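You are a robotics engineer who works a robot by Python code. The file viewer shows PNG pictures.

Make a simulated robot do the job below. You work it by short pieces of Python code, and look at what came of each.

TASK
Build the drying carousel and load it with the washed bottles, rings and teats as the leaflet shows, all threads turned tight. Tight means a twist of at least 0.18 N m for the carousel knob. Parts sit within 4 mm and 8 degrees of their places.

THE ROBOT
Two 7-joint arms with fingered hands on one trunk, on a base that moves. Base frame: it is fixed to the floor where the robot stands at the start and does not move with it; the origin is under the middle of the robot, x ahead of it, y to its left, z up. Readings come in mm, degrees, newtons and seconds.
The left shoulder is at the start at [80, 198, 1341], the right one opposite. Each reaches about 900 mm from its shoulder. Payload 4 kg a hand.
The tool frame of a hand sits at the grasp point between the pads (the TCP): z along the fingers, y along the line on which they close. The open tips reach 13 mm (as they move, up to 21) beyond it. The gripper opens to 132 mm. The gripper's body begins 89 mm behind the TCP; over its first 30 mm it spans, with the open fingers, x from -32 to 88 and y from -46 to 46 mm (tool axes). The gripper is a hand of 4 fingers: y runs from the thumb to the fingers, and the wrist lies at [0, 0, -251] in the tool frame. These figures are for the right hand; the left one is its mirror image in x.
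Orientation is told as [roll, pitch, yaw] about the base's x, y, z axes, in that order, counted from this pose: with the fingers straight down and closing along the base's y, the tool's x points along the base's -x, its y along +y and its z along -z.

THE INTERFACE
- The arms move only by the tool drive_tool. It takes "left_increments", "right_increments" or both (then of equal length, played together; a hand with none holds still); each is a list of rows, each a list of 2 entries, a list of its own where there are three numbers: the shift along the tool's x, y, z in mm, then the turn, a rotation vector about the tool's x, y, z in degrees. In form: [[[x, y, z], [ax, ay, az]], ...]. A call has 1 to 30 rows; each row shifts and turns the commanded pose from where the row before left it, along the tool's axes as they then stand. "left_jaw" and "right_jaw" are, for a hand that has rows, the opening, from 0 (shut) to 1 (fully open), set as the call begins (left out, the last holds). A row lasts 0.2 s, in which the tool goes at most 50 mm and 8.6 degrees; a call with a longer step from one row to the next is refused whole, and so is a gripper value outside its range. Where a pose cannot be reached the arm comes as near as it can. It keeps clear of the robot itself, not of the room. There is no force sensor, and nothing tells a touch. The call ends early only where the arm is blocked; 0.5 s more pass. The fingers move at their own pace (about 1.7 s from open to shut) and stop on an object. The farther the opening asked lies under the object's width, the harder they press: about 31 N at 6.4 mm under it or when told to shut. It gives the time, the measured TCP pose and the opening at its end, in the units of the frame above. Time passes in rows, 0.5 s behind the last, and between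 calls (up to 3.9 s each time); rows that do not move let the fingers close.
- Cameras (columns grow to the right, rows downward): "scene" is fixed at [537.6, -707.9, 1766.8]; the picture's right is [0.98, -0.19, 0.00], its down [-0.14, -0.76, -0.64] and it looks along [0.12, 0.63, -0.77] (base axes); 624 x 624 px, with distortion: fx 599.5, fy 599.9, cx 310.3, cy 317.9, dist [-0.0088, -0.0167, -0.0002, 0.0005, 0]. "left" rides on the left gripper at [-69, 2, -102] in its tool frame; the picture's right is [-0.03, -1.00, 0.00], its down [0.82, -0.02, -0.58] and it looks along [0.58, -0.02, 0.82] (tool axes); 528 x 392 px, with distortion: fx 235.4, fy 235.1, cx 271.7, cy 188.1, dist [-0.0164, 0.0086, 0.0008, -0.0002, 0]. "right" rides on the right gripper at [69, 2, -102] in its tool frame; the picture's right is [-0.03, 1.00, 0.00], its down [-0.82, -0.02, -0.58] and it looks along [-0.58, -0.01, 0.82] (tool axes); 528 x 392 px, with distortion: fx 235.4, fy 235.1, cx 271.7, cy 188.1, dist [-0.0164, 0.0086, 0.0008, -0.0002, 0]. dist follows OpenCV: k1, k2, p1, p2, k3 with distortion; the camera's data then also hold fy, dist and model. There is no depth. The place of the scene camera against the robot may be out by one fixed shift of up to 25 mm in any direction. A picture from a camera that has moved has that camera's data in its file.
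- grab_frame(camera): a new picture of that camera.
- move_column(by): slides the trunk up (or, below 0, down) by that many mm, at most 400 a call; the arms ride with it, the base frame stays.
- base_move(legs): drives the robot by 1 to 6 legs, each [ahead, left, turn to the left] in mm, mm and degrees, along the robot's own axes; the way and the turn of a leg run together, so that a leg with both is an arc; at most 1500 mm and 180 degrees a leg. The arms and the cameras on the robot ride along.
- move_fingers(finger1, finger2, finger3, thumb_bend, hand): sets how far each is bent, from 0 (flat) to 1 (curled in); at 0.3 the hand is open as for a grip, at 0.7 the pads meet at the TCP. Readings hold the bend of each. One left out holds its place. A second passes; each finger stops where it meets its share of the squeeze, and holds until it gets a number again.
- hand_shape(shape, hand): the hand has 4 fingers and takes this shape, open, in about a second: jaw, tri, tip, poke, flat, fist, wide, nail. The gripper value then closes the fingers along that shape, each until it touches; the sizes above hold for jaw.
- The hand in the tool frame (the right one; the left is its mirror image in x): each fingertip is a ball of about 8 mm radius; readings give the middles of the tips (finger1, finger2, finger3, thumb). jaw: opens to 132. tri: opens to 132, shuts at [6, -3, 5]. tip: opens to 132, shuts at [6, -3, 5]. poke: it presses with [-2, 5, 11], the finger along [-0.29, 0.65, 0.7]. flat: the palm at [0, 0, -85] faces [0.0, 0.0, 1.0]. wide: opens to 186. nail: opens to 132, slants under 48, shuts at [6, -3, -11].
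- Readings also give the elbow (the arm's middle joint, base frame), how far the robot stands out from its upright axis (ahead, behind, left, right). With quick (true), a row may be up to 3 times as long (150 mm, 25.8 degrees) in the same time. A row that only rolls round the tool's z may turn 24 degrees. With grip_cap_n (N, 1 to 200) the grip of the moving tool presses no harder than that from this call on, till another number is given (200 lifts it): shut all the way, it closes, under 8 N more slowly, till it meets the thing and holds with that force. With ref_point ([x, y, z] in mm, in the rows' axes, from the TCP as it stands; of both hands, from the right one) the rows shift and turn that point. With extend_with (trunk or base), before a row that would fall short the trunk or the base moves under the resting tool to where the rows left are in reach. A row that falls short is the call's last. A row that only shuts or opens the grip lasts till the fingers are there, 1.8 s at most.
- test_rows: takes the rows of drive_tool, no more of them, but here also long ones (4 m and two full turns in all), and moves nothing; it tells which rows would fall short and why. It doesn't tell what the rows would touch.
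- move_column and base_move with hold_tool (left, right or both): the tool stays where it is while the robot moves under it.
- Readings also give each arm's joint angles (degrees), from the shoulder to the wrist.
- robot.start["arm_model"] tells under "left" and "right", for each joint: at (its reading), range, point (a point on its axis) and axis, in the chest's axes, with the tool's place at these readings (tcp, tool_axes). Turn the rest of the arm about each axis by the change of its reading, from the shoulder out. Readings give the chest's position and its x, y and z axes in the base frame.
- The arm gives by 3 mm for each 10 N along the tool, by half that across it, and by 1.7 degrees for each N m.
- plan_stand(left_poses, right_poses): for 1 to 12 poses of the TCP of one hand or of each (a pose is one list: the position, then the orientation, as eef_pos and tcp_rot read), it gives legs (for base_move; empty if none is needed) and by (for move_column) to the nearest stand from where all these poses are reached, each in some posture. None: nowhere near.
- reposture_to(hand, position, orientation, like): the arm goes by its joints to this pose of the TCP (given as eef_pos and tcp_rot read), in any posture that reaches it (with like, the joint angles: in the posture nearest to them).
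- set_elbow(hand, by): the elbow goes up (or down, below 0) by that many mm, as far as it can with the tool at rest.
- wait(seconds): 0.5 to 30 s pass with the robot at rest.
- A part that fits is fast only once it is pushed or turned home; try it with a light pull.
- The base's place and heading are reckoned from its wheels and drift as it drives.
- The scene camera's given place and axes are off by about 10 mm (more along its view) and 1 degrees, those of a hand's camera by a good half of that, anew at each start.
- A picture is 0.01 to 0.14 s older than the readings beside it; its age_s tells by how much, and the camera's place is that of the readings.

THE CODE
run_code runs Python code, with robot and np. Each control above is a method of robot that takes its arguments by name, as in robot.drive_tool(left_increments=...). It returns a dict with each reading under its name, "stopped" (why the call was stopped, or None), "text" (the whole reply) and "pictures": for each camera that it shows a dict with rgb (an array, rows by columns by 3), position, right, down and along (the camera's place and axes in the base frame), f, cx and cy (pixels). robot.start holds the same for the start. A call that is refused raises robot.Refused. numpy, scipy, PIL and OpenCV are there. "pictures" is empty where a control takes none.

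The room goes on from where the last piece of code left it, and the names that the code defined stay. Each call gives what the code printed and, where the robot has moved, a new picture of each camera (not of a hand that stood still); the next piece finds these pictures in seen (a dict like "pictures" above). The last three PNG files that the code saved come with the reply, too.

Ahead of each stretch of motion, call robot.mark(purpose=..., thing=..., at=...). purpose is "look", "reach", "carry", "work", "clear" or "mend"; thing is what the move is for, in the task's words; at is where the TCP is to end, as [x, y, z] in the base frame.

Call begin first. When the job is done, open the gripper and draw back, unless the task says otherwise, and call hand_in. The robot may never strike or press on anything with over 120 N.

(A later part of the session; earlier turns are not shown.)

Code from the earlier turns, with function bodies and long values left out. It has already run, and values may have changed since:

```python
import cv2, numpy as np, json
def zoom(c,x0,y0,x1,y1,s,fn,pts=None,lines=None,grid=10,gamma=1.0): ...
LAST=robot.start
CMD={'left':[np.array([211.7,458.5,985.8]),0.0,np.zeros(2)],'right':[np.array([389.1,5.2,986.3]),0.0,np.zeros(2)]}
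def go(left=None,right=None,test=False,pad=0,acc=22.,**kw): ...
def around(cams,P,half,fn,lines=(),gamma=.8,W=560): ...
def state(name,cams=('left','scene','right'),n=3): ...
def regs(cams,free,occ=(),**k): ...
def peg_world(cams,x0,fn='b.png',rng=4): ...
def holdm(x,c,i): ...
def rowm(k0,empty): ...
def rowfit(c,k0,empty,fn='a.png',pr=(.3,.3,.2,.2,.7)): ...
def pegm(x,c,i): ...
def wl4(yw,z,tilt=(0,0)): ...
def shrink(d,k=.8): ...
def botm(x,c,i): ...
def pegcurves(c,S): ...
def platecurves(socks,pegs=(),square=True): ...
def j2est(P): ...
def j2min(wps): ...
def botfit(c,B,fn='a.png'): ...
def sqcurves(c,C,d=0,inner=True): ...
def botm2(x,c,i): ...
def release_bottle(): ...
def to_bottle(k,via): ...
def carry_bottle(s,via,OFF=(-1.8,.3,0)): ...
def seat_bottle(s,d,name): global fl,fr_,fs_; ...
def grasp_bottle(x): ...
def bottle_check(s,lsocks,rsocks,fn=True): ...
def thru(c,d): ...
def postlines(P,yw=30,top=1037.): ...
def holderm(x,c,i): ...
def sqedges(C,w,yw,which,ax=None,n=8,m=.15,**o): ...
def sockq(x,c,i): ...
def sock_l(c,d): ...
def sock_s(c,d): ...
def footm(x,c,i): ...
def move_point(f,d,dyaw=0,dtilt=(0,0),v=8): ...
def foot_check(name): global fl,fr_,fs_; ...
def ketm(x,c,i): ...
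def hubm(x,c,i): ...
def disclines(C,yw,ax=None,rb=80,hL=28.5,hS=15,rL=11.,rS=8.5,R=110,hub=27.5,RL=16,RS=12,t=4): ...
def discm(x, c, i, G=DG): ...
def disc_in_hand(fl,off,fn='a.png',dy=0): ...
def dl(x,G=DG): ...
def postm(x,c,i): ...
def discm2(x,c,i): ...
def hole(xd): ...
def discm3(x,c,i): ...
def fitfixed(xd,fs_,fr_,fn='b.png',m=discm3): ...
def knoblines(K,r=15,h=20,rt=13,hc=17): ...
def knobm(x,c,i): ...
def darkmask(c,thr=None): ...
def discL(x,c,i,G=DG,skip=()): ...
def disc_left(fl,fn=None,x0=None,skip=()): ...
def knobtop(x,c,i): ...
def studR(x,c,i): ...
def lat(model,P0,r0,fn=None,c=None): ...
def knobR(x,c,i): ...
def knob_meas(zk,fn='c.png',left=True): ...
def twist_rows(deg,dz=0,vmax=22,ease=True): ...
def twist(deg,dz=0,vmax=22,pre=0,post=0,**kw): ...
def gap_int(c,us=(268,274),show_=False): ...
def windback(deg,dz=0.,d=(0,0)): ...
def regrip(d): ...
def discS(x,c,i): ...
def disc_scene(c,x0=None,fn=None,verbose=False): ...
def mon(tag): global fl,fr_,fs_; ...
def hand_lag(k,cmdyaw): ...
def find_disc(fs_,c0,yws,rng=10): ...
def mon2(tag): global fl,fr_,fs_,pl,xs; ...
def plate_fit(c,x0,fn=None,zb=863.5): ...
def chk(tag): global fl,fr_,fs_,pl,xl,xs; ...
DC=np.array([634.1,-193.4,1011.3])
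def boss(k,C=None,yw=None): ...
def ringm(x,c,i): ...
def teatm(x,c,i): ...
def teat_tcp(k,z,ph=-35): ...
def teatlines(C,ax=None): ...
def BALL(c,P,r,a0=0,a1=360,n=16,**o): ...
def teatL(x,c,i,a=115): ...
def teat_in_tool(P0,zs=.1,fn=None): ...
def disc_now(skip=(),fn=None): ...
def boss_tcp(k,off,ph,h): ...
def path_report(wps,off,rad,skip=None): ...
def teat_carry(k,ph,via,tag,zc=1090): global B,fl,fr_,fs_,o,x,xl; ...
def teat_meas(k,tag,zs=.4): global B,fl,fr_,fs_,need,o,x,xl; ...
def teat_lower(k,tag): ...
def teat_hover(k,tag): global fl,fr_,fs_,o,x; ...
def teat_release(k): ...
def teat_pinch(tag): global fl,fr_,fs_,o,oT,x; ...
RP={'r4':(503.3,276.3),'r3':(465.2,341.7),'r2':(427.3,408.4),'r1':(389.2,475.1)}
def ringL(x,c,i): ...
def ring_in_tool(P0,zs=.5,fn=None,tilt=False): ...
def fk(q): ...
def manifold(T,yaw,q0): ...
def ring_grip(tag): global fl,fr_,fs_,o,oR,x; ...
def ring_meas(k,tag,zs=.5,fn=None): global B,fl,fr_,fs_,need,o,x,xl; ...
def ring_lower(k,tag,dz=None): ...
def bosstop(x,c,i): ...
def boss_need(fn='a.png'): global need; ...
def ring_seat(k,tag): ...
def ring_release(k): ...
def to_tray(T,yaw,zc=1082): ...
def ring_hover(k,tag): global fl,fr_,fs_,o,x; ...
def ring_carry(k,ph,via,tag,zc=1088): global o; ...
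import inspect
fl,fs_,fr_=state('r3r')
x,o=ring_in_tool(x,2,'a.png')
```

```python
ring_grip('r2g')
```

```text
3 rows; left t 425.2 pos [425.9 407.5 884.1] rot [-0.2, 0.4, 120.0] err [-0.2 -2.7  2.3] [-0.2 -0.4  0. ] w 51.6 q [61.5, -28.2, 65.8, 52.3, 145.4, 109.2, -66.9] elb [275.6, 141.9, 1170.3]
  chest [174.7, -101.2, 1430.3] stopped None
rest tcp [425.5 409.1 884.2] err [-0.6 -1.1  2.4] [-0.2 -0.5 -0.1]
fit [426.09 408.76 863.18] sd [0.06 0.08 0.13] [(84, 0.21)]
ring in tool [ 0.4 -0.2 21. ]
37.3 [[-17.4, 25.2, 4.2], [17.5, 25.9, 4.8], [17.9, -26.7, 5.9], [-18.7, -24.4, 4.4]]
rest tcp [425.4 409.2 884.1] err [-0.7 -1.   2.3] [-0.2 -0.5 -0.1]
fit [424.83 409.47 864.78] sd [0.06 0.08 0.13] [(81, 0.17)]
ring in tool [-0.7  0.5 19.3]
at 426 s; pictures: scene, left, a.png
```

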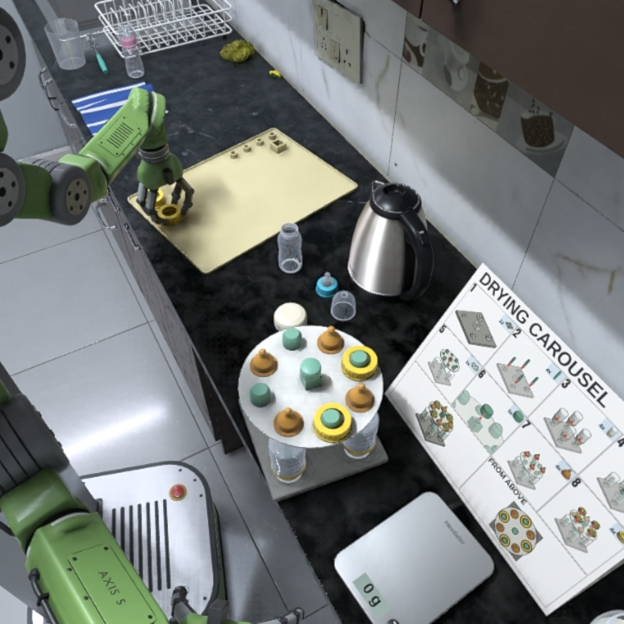

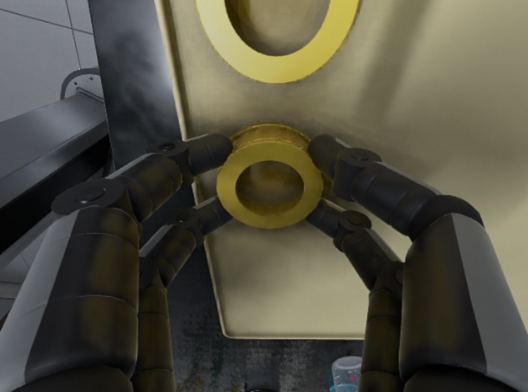

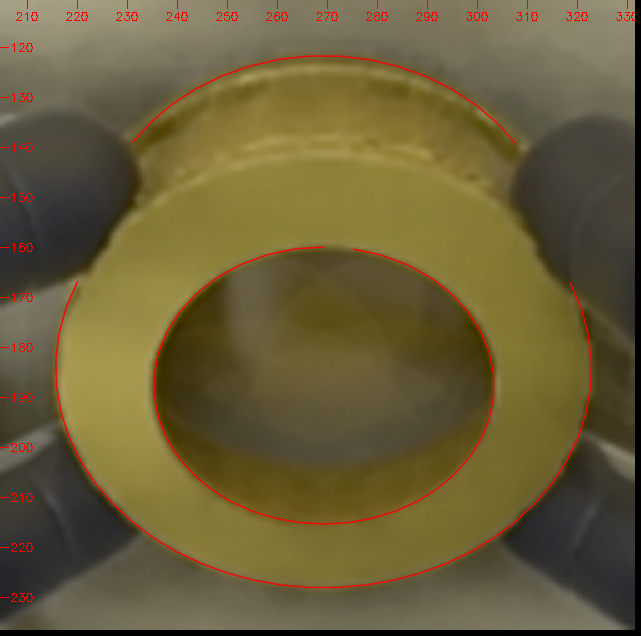

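```python
def ring_path(k,ph,via,zc=1088):
    T=boss_tcp(k,oR,ph,36); yaw=ph-180; y0=CMD['left'][1]; mid=lambda f:y0+(yaw-y0)*f
    wps=[dict(d=[10,3,36],v=18,r=16),dict(p=[588,290,978],yaw=mid(.2),v=40,r=45),dict(p=[638,105,1042],yaw=mid(.5),v=40,r=50)]
    wps+=[dict(p=[v[0],v[1],zc],yaw=mid(v[2]),v=42,r=35) for v in via]+[dict(p=[T[0],T[1]+3,zc-1],yaw=yaw,v=40,r=16),dict(p=T,v=15)]
    print(T,j2min(wps)); path_report(wps,oR,26,k); return wps
w=ring_path(4,-80,[(602,-45,.8),(560,-150,1)],1090)
w=ring_path(4,-80,[(606,-45,.8)],1092)
```

```text
[ 557.2 -210.3 1063.3] (np.float64(-29.4), array([ 613.,    0., 1076.]))
clearances {'knob': 34, 'bottle': 15, 'disc': 31, 'jar': 86, 'b0': 100, 'b1': 56, 'b2': 28, 'b3': 8, 'b5': 11, 'b6': 59, 'b7': 98}
[ 557.2 -210.3 1063.3] (np.float64(-27.1), array([ 623.,   33., 1066.]))
clearances {'knob': 28, 'bottle': 16, 'disc': 31, 'jar': 85, 'b0': 90, 'b1': 47, 'b2': 30, 'b3': 9, 'b5': 11, 'b6': 59, 'b7': 98}
at 426 s; pictures: none, as the robot has not moved
```

```python
ring_carry(4,-80,[(606,-45,.8)],'r2c',1092)
```

```text
(np.float64(-27.1), array([ 623.,   33., 1066.]))
clearances {'knob': 28, 'bottle': 16, 'disc': 31, 'jar': 85, 'b0': 90, 'b1': 47, 'b2': 30, 'b3': 9, 'b5': 11, 'b6': 59, 'b7': 98}
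22 rows; left t 431.2 pos [ 557.6 -212.4 1067.9] rot [-0.2, 0.1, 100.0] err [ 0.4 -2.1  4.6] [-0.1 -0.2  0. ] w 37.3 q [-45.6, -11.8, 78.7, 45.7, 120.2, 147.4, -4.1] elb [348.4, -1.6, 1236.2]
  chest [175.5, -104.4, 1433.4] stopped None
rest tcp [ 557.9 -212.8 1068.4] err [ 0.6 -2.5  5. ] [-0.1 -0.1  0.1]
fit [ 557.42 -212.02 1049.02] sd [0.07 0.16 0.19] [(48, 0.34)]
ring in tool [-0.9  0.3 19.3]
fit [ 635.82 -194.98 1038.13    9.91    0.33   -0.06] sd [0.23 0.1  0.55 0.59 0.28 0.25] [(28, 0.09)]
need by disc [ -0.4   3.3 -34.4]
at 431 s; pictures: scene, left, a.png, b.png
```

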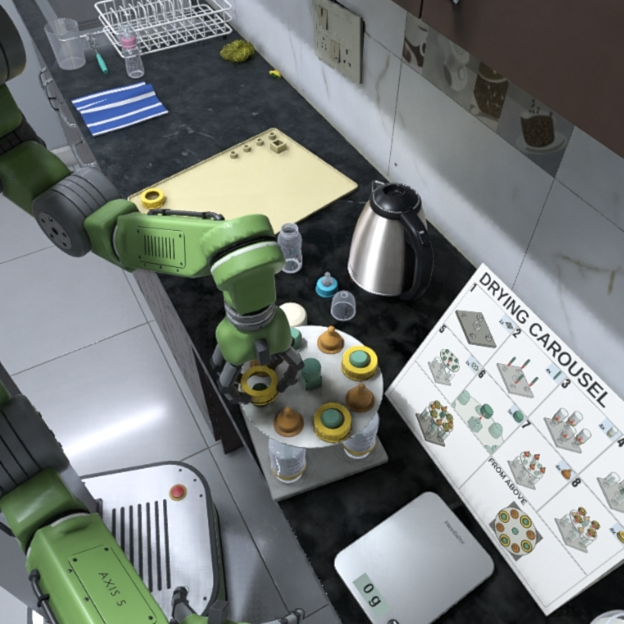

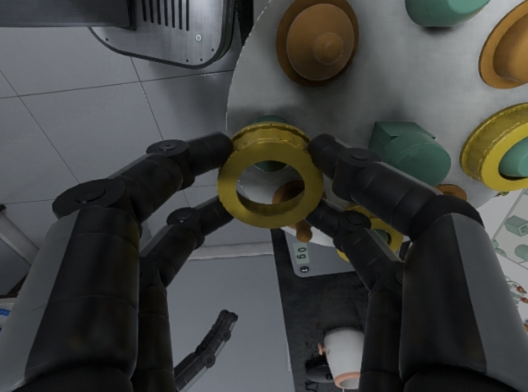

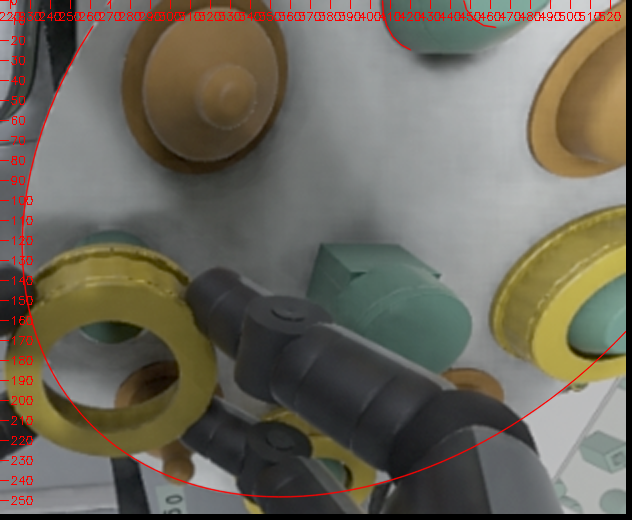

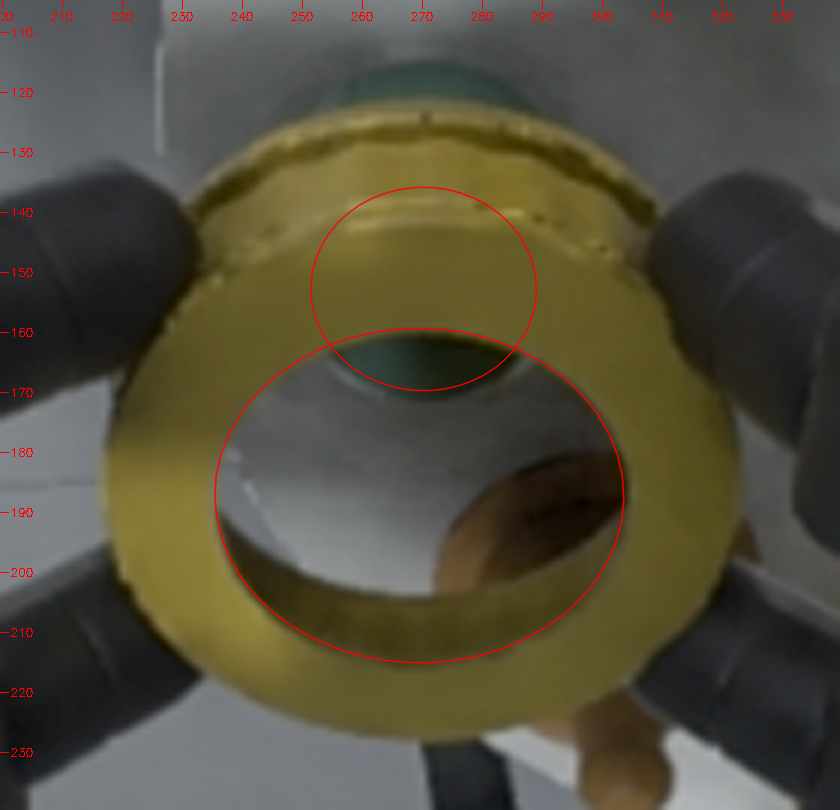

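```python
need=np.array([-0.3,2.6,-34.4])
ring_lower(4,'r2l'); boss_need()
```

```text
3 rows; left t 433.0 pos [ 556.3 -209.6 1044.2] rot [-0.2, 0.2, 100.0] err [-0.7 -1.1  4.3] [-0.2 -0.2  0. ] w 37.3 q [-45.3, -12.3, 73.9, 49.3, 123.3, 143.5, -1.3] elb [344.1, 5.9, 1225.3]
  chest [175.3, -104.9, 1433.3] stopped None
rest tcp [ 555.7 -209.1 1043.7] err [-1.3 -0.6  3.8] [-0.1 -0.2  0.3]
fit [ 555.46 -208.6  1024.18] sd [0.07 0.18 0.18] [(47, 0.31)]
ring in tool [-0.5  0.2 19.5]
fit [ 633.96 -193.69 1036.96    9.76    0.35   -0.19] sd [0.19 0.11 0.84 0.76 0.38 0.27] [(26, 0.1)]
need by disc [ -0.3   1.3 -10.7]
fit [ 555.88 -208.91 1038.61] sd [0.16 0.5  0.66] [(19, 0.15)]
need by boss [  0.4  -0.3 -10.1]
at 433 s; pictures: scene, left, b.png, c.png, a.png
```

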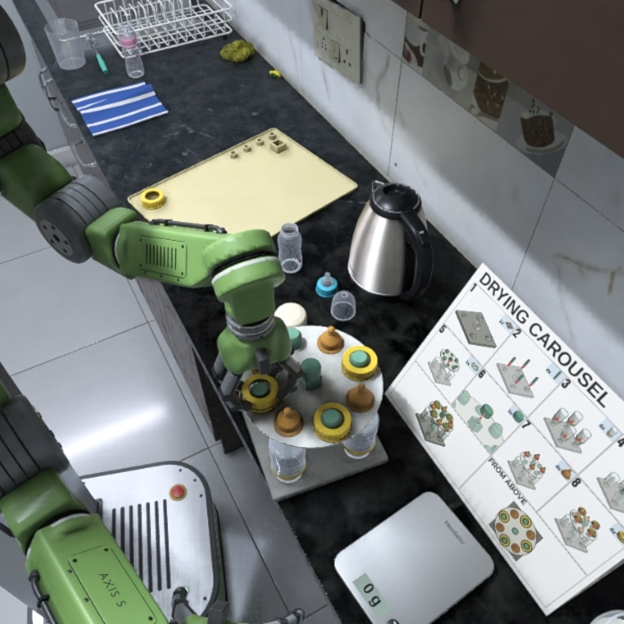

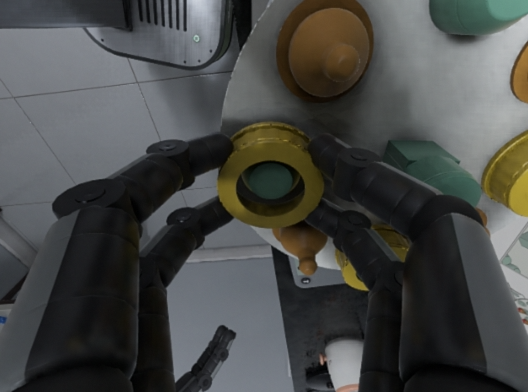

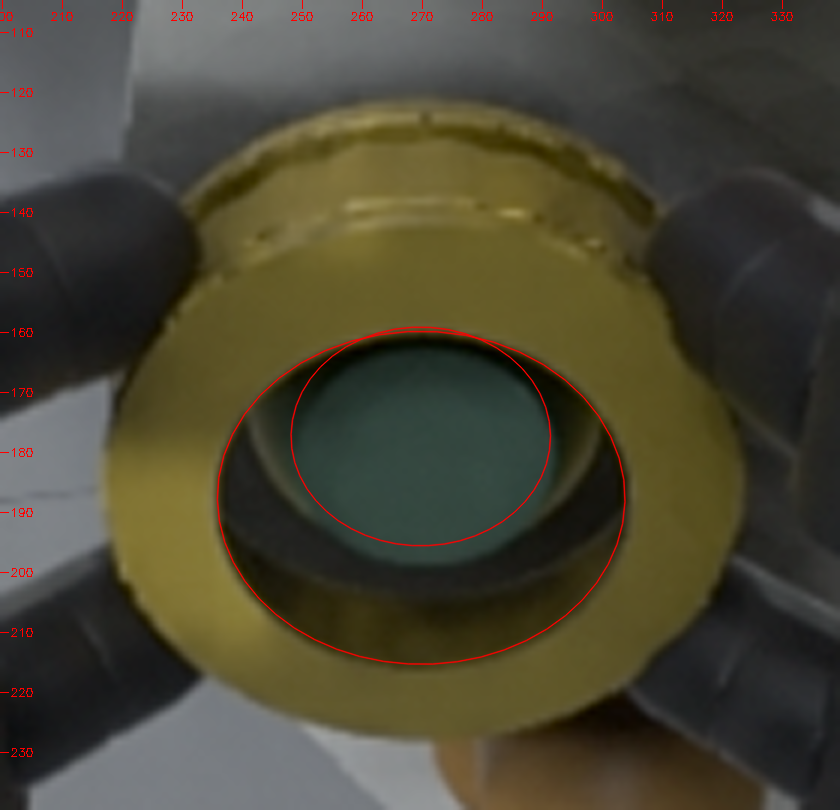

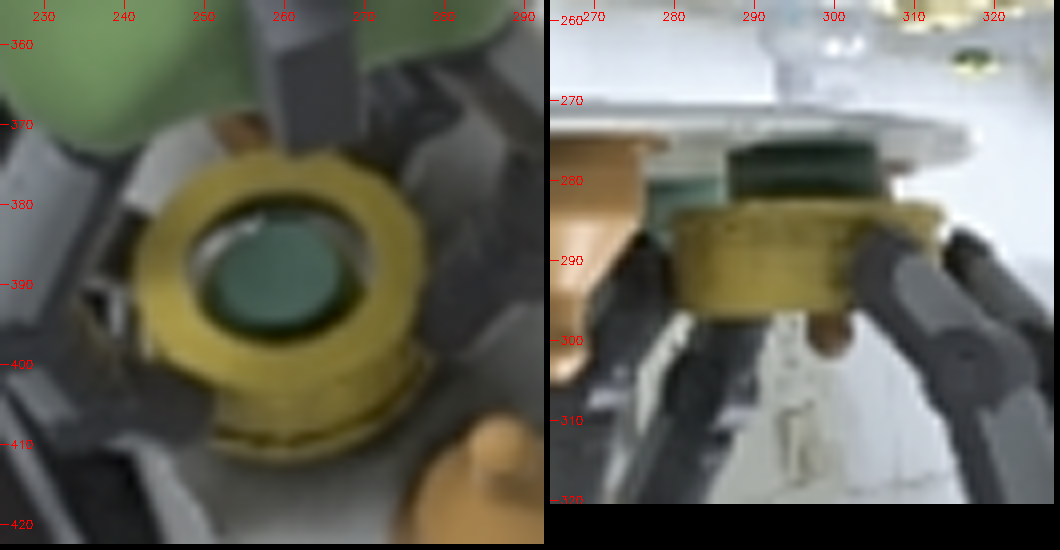

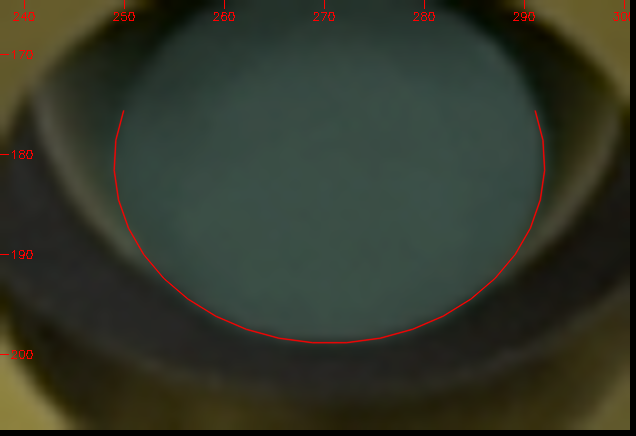

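```python
need=np.array([0.2,0.0,-10.2])
ring_seat(4,'r2s')
```

```text
3 rows; left t 434.1 pos [ 557.  -208.6 1034.9] rot [-0.2, 0.1, 100.0] err [-0.1 -0.1  5.9] [-0.1 -0.2  0. ] w 37.3 q [-45.1, -12.3, 71.9, 50.5, 124.7, 141.7, -0.1] elb [343.8, 5.5, 1214.6]
  chest [175.3, -104.8, 1433.3] stopped None
rest tcp [ 555.4 -208.9 1034.7] err [-1.7 -0.5  5.7] [-0.1 -0.2  0.1]
fit [ 555.2  -208.41 1015.23] sd [0.07 0.17 0.18] [(47, 0.28)]
ring in tool [-0.6  0.2 19.5]
fit [ 633.52 -195.04 1037.67   10.21   -0.04   -0.12] sd [0.23 0.11 1.21 1.   0.54 0.26] [(23, 0.1)]
need by disc [-0.4 -0.8 -1.1]
fit [ 555.36 -210.2  1040.03] sd [0.19 0.64 0.73] [(18, 0.09)]
need by boss [ 0.2 -1.8  0.3]
at 434 s; pictures: scene, left, b.png, a.png, c.png
```

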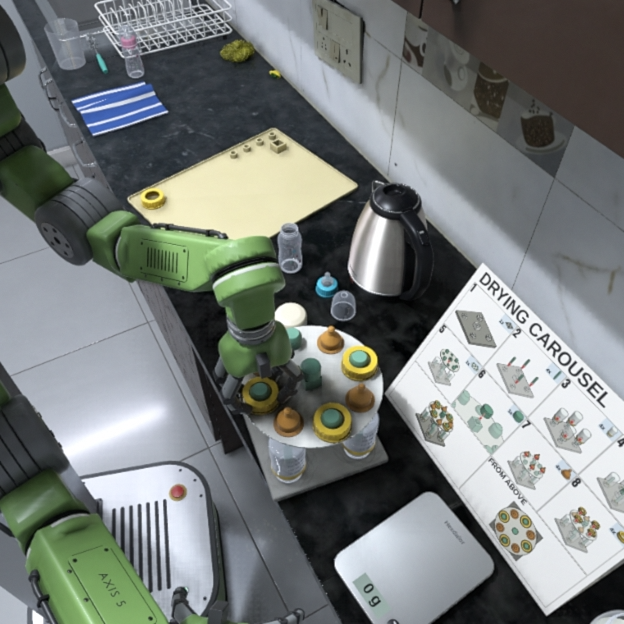

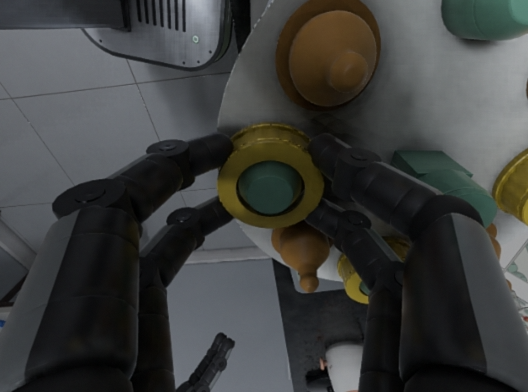

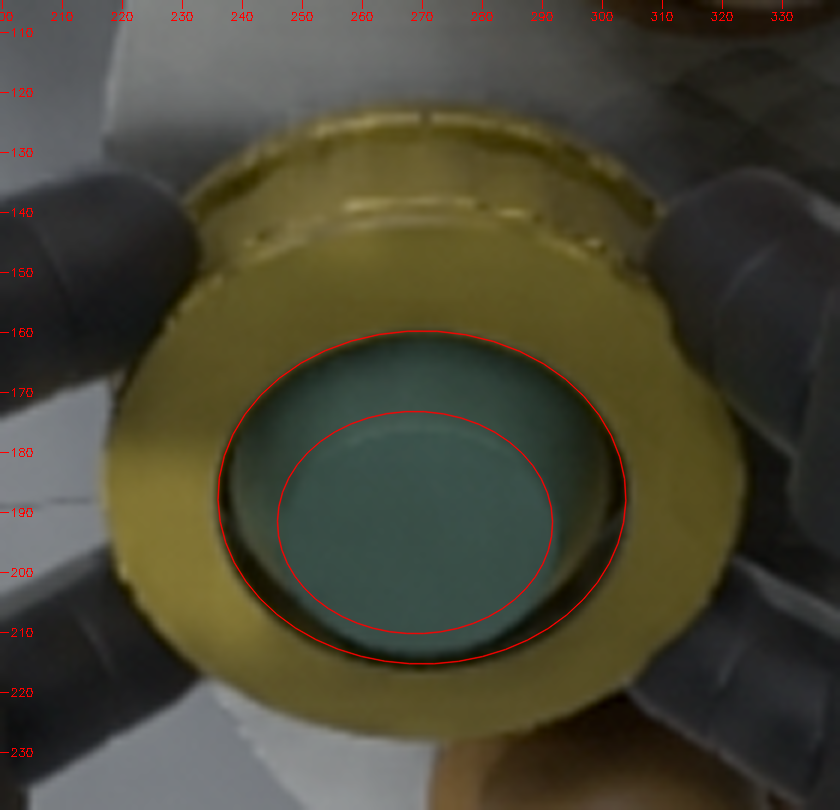

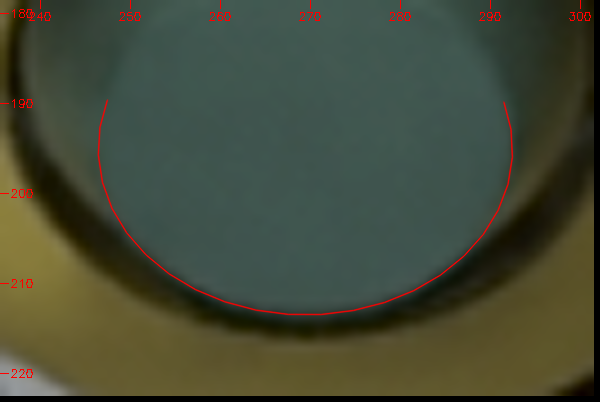

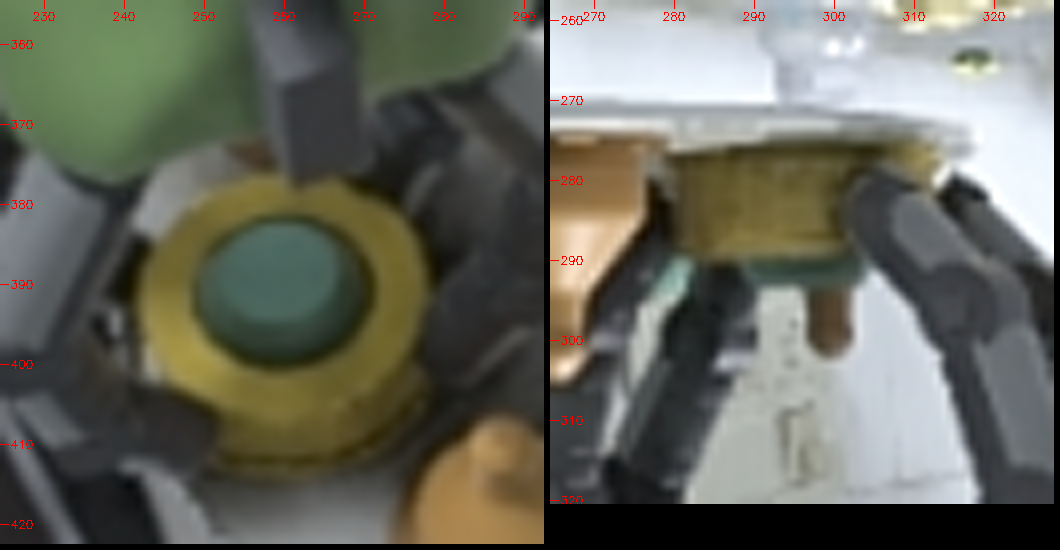

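```python
ring_release(4)
fl,fs_,fr_=state('r2r'); x,o=ring_in_tool(x,2,'a.png'); boss_need('b.png')
around([fs_,fr_],DC+[0,0,20],125,'c.png',W=800)
```

```text
[[-18.0, 33.8, 4.8], [17.8, 34.0, 5.1], [18.2, -33.6, 4.4], [-18.8, -33.7, 4.6]]
rest tcp [ 555.4 -208.9 1034.8] err [-1.7 -0.5  5.8] [-0.2 -0.2  0.1]
fit [ 555.08 -208.4  1014.29] sd [0.06 0.16 0.18] [(47, 0.28)]
ring in tool [-0.7  0.3 20.5]
fit [ 555.32 -210.06 1040.18] sd [0.2  0.65 0.75] [(18, 0.11)]
need by boss [ 0.2 -1.7  1.4]
at 435 s; pictures: scene, left, a.png, b.png, c.png
```

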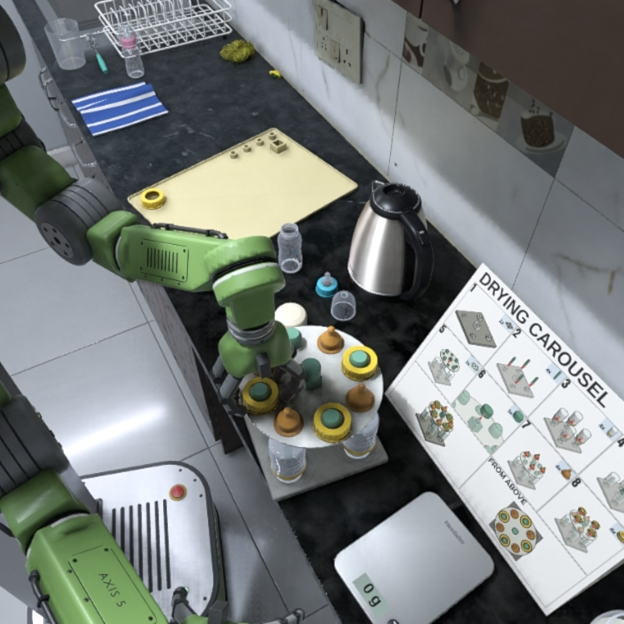

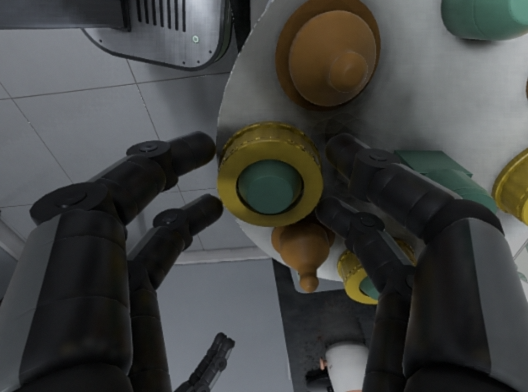

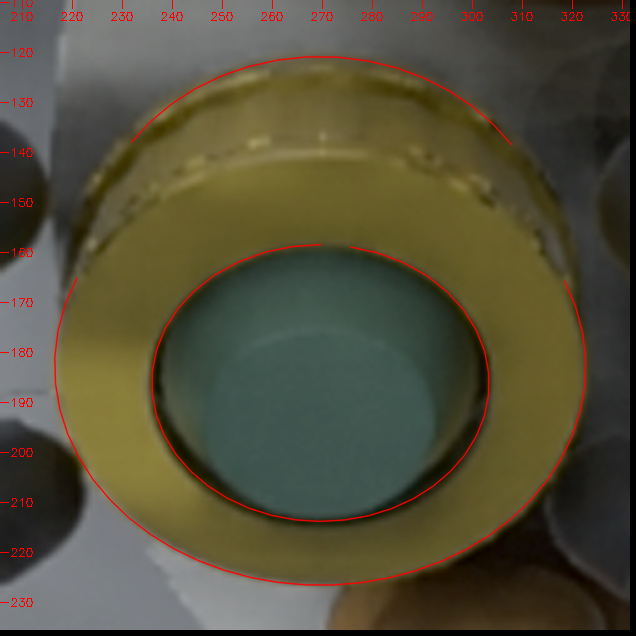

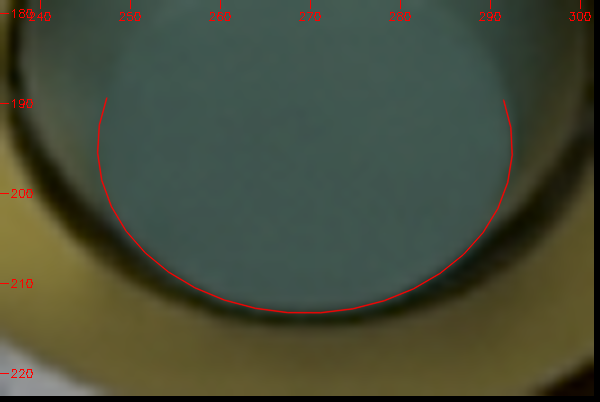

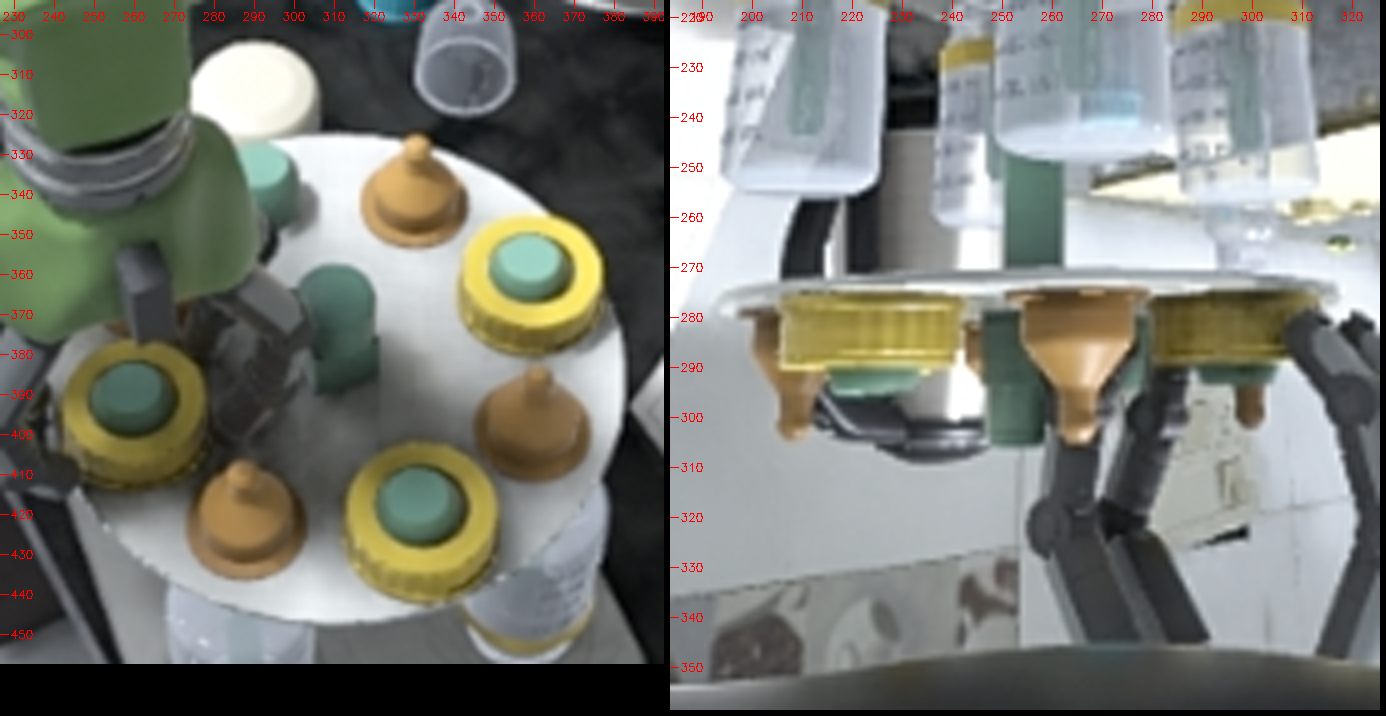

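```python
k='r1'
T=np.r_[RP[k],917]-[.5,.3,1.5]-[1,0,0]+[0,1,0]; robot.mark(purpose='reach',thing='ring',at=[RP[k][0],RP[k][1],884.])
to_tray(T,-228)
fl,fs_,fr_=state('r1h'); x,o=ring_in_tool(np.r_[RP[k],864],1,'a.png'); print(LAST['left_fingertips'])
around([fs_,fr_],DC+[0,0,20],125,'c.png',W=800)
```

```text
(np.float64(-20.3), array([ 637.,   -7., 1066.]))
24 rows; left t 440.6 pos [386.6 475.4 916.7] rot [-0.2, 0.3, 132.0] err [-1.1 -0.4  1.2] [-0.1 -0.3  0. ] w 52.4 q [70.8, -18.7, 66.4, 45.6, 142.7, 114.0, -66.5] elb [282.9, 184.7, 1187.4]
  chest [175.3, -102.4, 1432.7] stopped None
rest tcp [387.1 474.7 918.1] err [-0.6 -1.1  2.6] [-0.1 -0.4  0.1]
fit [388.01 474.9  865.19] sd [0.08 0.08 0.18] [(90, 0.16)]
ring in tool [ 0.2 -0.6 52.9]
[[-18.0, 33.8, 4.8], [17.8, 34.0, 5.1], [18.2, -33.6, 4.4], [-19.1, -34.5, 4.6]]
at 441 s; pictures: scene, left, a.png, c.png
```

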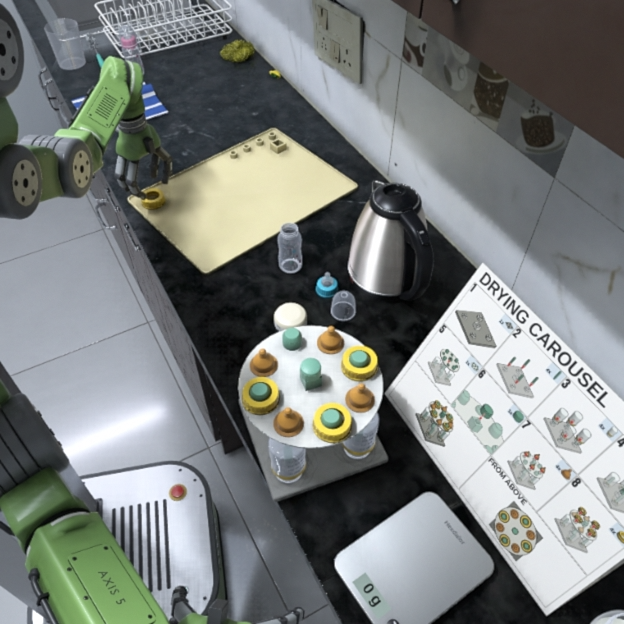

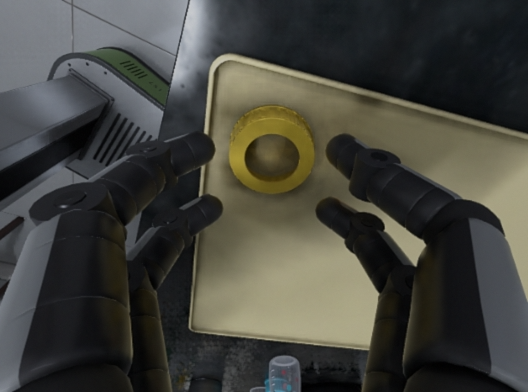

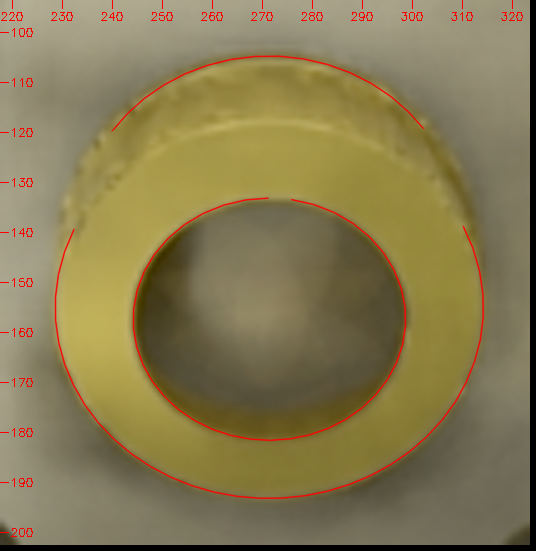

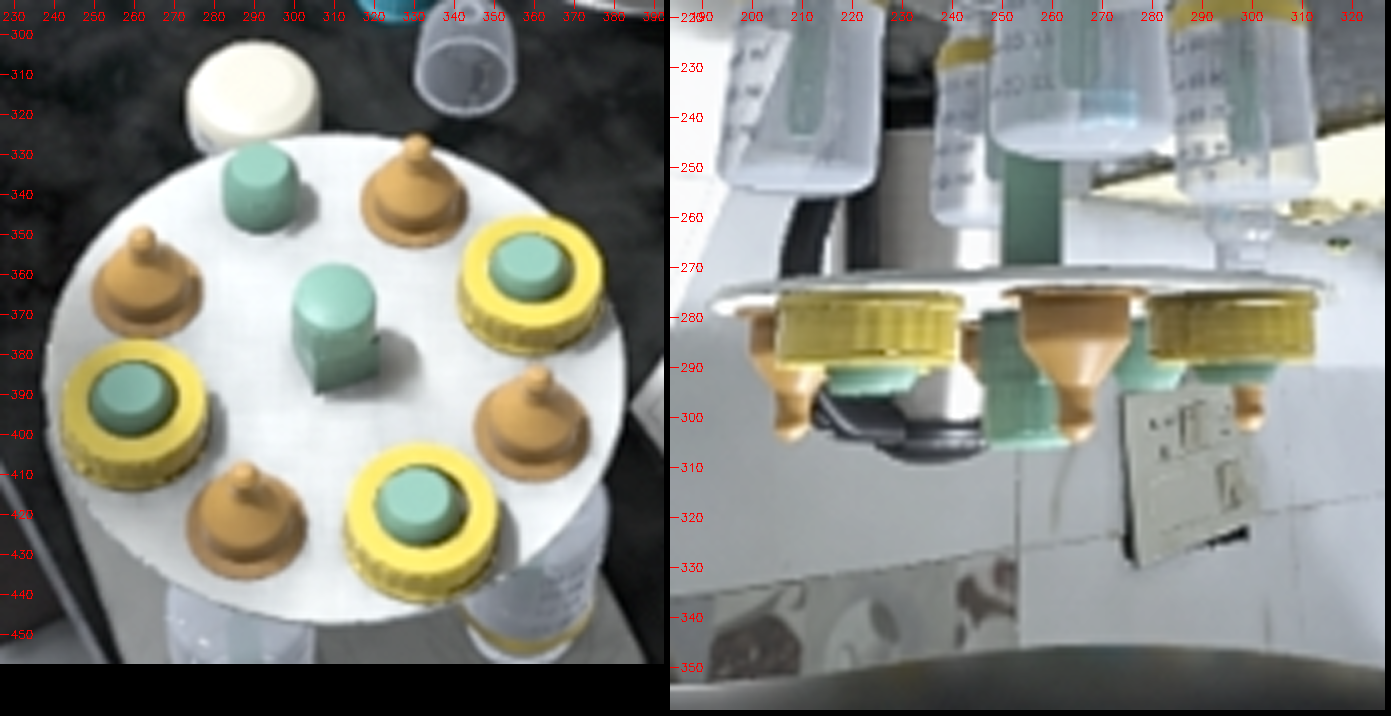

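```python
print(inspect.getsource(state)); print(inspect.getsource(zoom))
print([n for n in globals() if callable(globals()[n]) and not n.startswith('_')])
zoom(fl,170,35,330,235,5,'a.png',gamma=.8)
```

```text
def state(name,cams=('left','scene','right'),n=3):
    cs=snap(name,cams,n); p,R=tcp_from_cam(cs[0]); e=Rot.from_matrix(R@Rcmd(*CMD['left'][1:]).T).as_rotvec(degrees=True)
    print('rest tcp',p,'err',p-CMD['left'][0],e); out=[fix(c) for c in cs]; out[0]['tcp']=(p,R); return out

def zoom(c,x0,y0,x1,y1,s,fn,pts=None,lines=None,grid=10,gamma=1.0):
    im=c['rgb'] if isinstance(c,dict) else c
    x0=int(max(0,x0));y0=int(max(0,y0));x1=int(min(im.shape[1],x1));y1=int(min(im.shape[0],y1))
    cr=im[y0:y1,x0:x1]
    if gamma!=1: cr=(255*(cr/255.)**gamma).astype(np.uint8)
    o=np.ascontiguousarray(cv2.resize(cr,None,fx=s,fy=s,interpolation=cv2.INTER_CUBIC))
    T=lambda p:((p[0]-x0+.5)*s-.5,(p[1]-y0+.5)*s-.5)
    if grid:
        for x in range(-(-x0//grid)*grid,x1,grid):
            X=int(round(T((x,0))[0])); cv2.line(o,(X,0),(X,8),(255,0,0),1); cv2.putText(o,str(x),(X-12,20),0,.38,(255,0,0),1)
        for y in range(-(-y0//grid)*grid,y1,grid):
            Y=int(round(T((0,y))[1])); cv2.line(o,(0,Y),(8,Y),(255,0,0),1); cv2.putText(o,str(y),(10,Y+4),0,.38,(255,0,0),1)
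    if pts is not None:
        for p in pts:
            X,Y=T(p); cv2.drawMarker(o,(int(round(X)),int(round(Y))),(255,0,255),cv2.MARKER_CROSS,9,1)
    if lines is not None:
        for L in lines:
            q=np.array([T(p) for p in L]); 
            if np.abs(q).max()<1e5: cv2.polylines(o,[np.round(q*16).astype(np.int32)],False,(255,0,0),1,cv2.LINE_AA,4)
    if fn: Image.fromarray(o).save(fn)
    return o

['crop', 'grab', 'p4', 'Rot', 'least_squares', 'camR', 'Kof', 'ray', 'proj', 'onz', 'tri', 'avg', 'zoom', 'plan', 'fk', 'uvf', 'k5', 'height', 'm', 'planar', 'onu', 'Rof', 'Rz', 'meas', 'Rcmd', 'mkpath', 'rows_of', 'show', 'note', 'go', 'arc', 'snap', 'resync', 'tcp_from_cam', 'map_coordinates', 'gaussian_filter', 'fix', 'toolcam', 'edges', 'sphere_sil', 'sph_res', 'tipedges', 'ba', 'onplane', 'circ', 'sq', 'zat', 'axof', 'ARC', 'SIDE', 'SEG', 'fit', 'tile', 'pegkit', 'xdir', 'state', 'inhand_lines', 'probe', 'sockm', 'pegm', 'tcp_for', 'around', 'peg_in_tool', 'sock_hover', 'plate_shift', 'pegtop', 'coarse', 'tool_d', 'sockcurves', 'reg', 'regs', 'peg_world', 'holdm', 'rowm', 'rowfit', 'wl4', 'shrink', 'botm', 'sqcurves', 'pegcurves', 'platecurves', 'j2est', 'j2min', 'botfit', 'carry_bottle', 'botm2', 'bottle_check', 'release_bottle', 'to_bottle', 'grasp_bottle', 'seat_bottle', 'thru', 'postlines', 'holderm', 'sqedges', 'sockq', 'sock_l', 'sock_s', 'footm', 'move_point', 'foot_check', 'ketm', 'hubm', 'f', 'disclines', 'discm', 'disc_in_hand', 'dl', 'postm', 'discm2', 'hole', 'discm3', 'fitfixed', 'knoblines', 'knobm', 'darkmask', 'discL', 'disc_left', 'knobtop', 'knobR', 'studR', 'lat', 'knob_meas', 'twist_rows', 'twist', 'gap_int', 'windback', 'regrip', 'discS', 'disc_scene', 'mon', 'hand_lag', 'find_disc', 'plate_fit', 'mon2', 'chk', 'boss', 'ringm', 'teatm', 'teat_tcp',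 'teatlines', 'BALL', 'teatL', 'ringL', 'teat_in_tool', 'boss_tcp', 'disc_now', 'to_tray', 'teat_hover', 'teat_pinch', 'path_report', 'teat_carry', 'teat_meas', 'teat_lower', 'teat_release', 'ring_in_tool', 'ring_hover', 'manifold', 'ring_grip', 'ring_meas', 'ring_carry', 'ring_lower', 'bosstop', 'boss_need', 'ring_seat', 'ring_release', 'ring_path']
at 441 s; pictures: a.png
```

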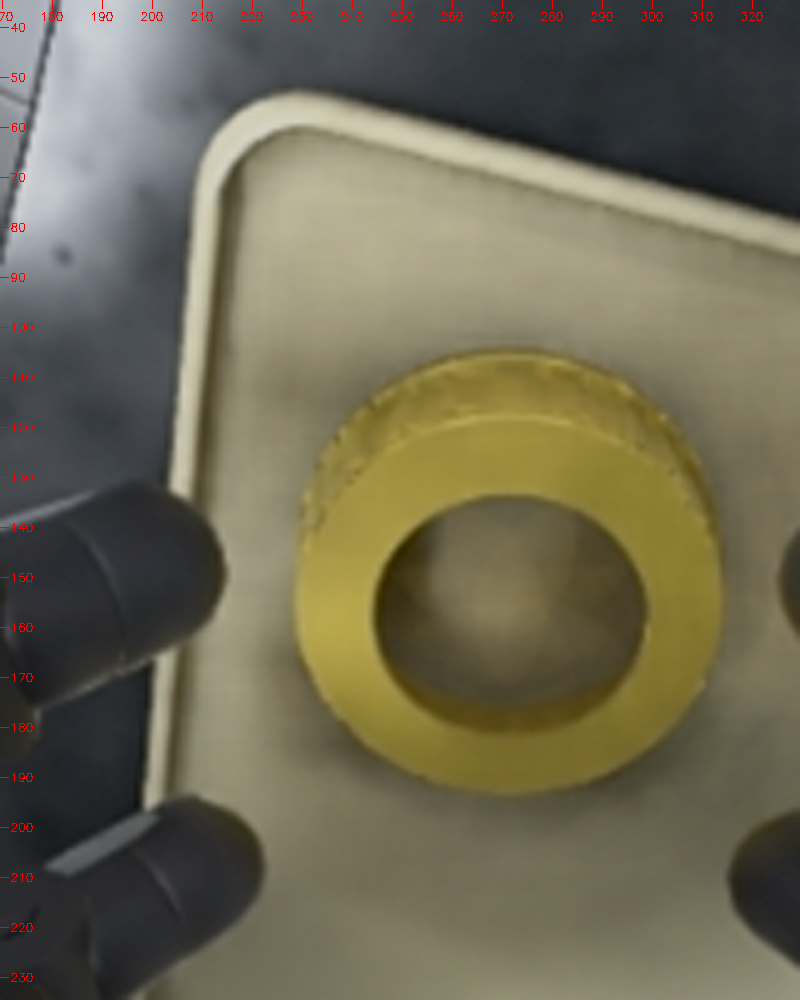

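```python
ring_grip('r1g')
```

```text
3 rows; left t 442.4 pos [386.2 472.6 885. ] rot [-0.1, 0.4, 132.0] err [-1.7 -3.3  2.1] [-0.2 -0.3  0. ] w 52.4 q [70.8, -16.6, 60.9, 44.8, 145.7, 108.2, -63.5] elb [283.5, 183.8, 1176.9]
  chest [175.1, -102.2, 1432.6] stopped None
rest tcp [385.7 472.2 884.6] err [-2.1 -3.7  1.7] [-0.2 -0.3 -0. ]
fit [387.29 473.77 863.11] sd [0.07 0.07 0.12] [(84, 0.15)]
ring in tool [-0.3 -2.2 21.5]
40.0 [[-17.8, 25.9, 3.3], [18.4, 26.8, 4.3], [17.9, -27.2, 4.5], [-18.7, -25.1, 4.5]]
rest tcp [385.8 472.4 884.7] err [-2.  -3.5  1.8] [-0.2 -0.3 -0. ]
fit [385.45 472.59 863.97] sd [0.07 0.08 0.13] [(82, 0.2)]
ring in tool [-0.5  0.2 20.7]
at 444 s; pictures: scene, left, a.png
```

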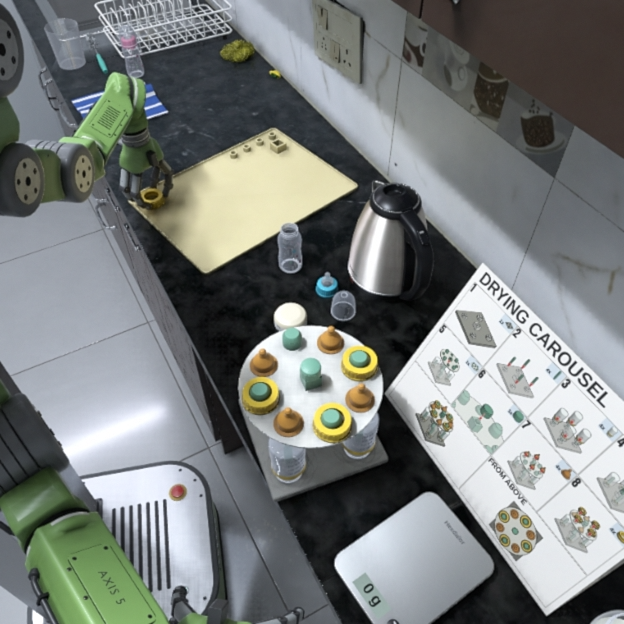

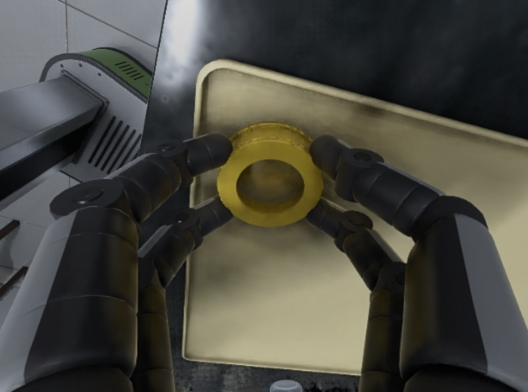

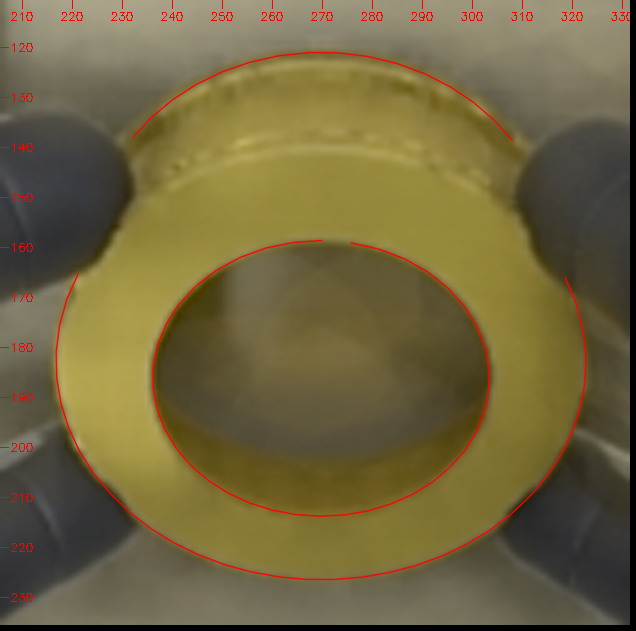

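```python
w=ring_path(2,10,[(630,-35,.9)],1080)
go(left=w,test=True)
print([j['range'] for j in robot.start['arm_model']['left']['joints']] if 'joints' in robot.start['arm_model']['left'] else robot.start['arm_model']['left'])
```

```text
[ 621.7 -116.5 1064.7] (np.float64(-22.8), array([ 634.,   36., 1061.]))
clearances {'knob': 37, 'bottle': 15, 'disc': 31, 'jar': 84, 'b0': 59, 'b1': 12, 'b3': 14, 'b4': 61, 'b5': 99, 'b6': 107, 'b7': 98}
21 rows; every row is in reach
left fingertips at the last pose, as now bent (base frame): [[608.0, -146.0, 1066.0], [644.0, -140.0, 1066.0], [635.0, -87.0, 1066.0], [598.0, -96.0, 1065.0]]
{'at': [63.24, -50.52, 89.76, 78.81, 105.82, 163.86, 132.58], 'range': [[-107.0, 107.0], [-66.0, 124.0], [-26.0, 95.0], [2.0, 147.0], [-164.0, 164.0], [-164.0, 164.0], [-172.0, 172.0]], 'point': [[78.6, 196.4, 100.4], [78.7, 196.5, 0.4], [20.5, 80.8, -106.6], [81.0, 200.7, -213.7], [127.4, 292.7, -199.5], [209.7, 456.2, -101.7], [209.8, 456.2, -171.7]], 'axis': [[-0.001, -0.0008, 1.0], [0.8929, -0.4503, 0.0005], [0.8929, -0.4503, 0.0005], [0.8929, -0.4503, 0.0005], [-0.397, -0.7876, -0.4712], [-0.5865, -0.638, 0.499], [-0.001, -0.0009, 1.0]], 'slides': [False, False, False, False, False, False, False], 'tcp': [210.0, 456.4, -353.0], 'tool_axes': [[-1.0, 0.0, -0.001], [0.0, 1.0, 0.0009], [0.001, 0.0009, -1.0]]}
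at 444 s; pictures: scene
```

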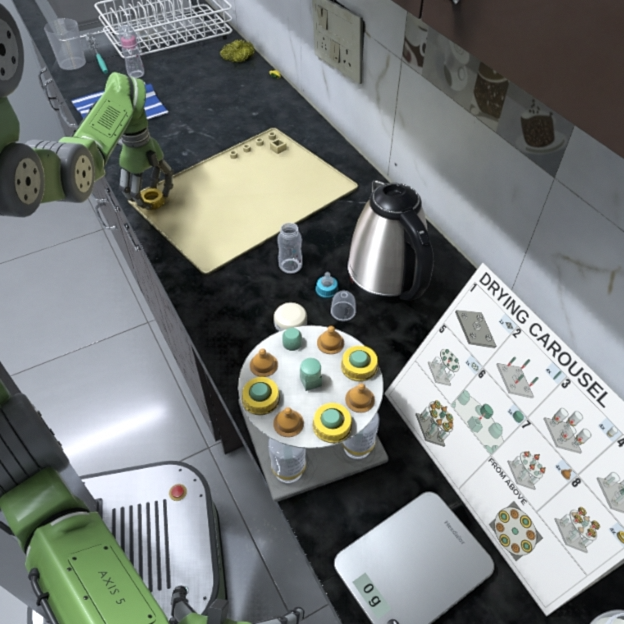

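```python
ring_carry(2,10,[(630,-35,.9)],'r1c',1080)
```

```text
(np.float64(-22.8), array([ 634.,   36., 1061.]))
clearances {'knob': 37, 'bottle': 15, 'disc': 31, 'jar': 84, 'b0': 59, 'b1': 12, 'b3': 14, 'b4': 61, 'b5': 99, 'b6': 107, 'b7': 98}
21 rows; left t 449.0 pos [ 620.7 -118.2 1069.6] rot [0.2, 0.3, -170.1] err [-1.  -1.7  4.9] [-0.1 -0.3 -0.1] w 39.4 q [-30.3, -13.8, 78.6, 49.0, 118.5, 149.6, 68.6] elb [364.2, 30.9, 1232.6]
  chest [175.8, -103.7, 1433.3] stopped None
rest tcp [ 621.  -117.5 1068.1] err [-0.8 -1.   3.4] [-0.3 -0.4 -0.1]
fit [ 620.67 -117.22 1047.31] sd [0.1  0.06 0.15] [(63, 0.23)]
ring in tool [-0.4 -0.4 20.8]
fit [ 636.58 -192.42 1036.15   10.2    -0.23    0.1 ] sd [0.31 0.47 0.74 1.   0.28 0.45] [(27, 0.11)]
need by disc [  1.7   3.5 -34.7]
at 449 s; pictures: scene, left, a.png, b.png
```

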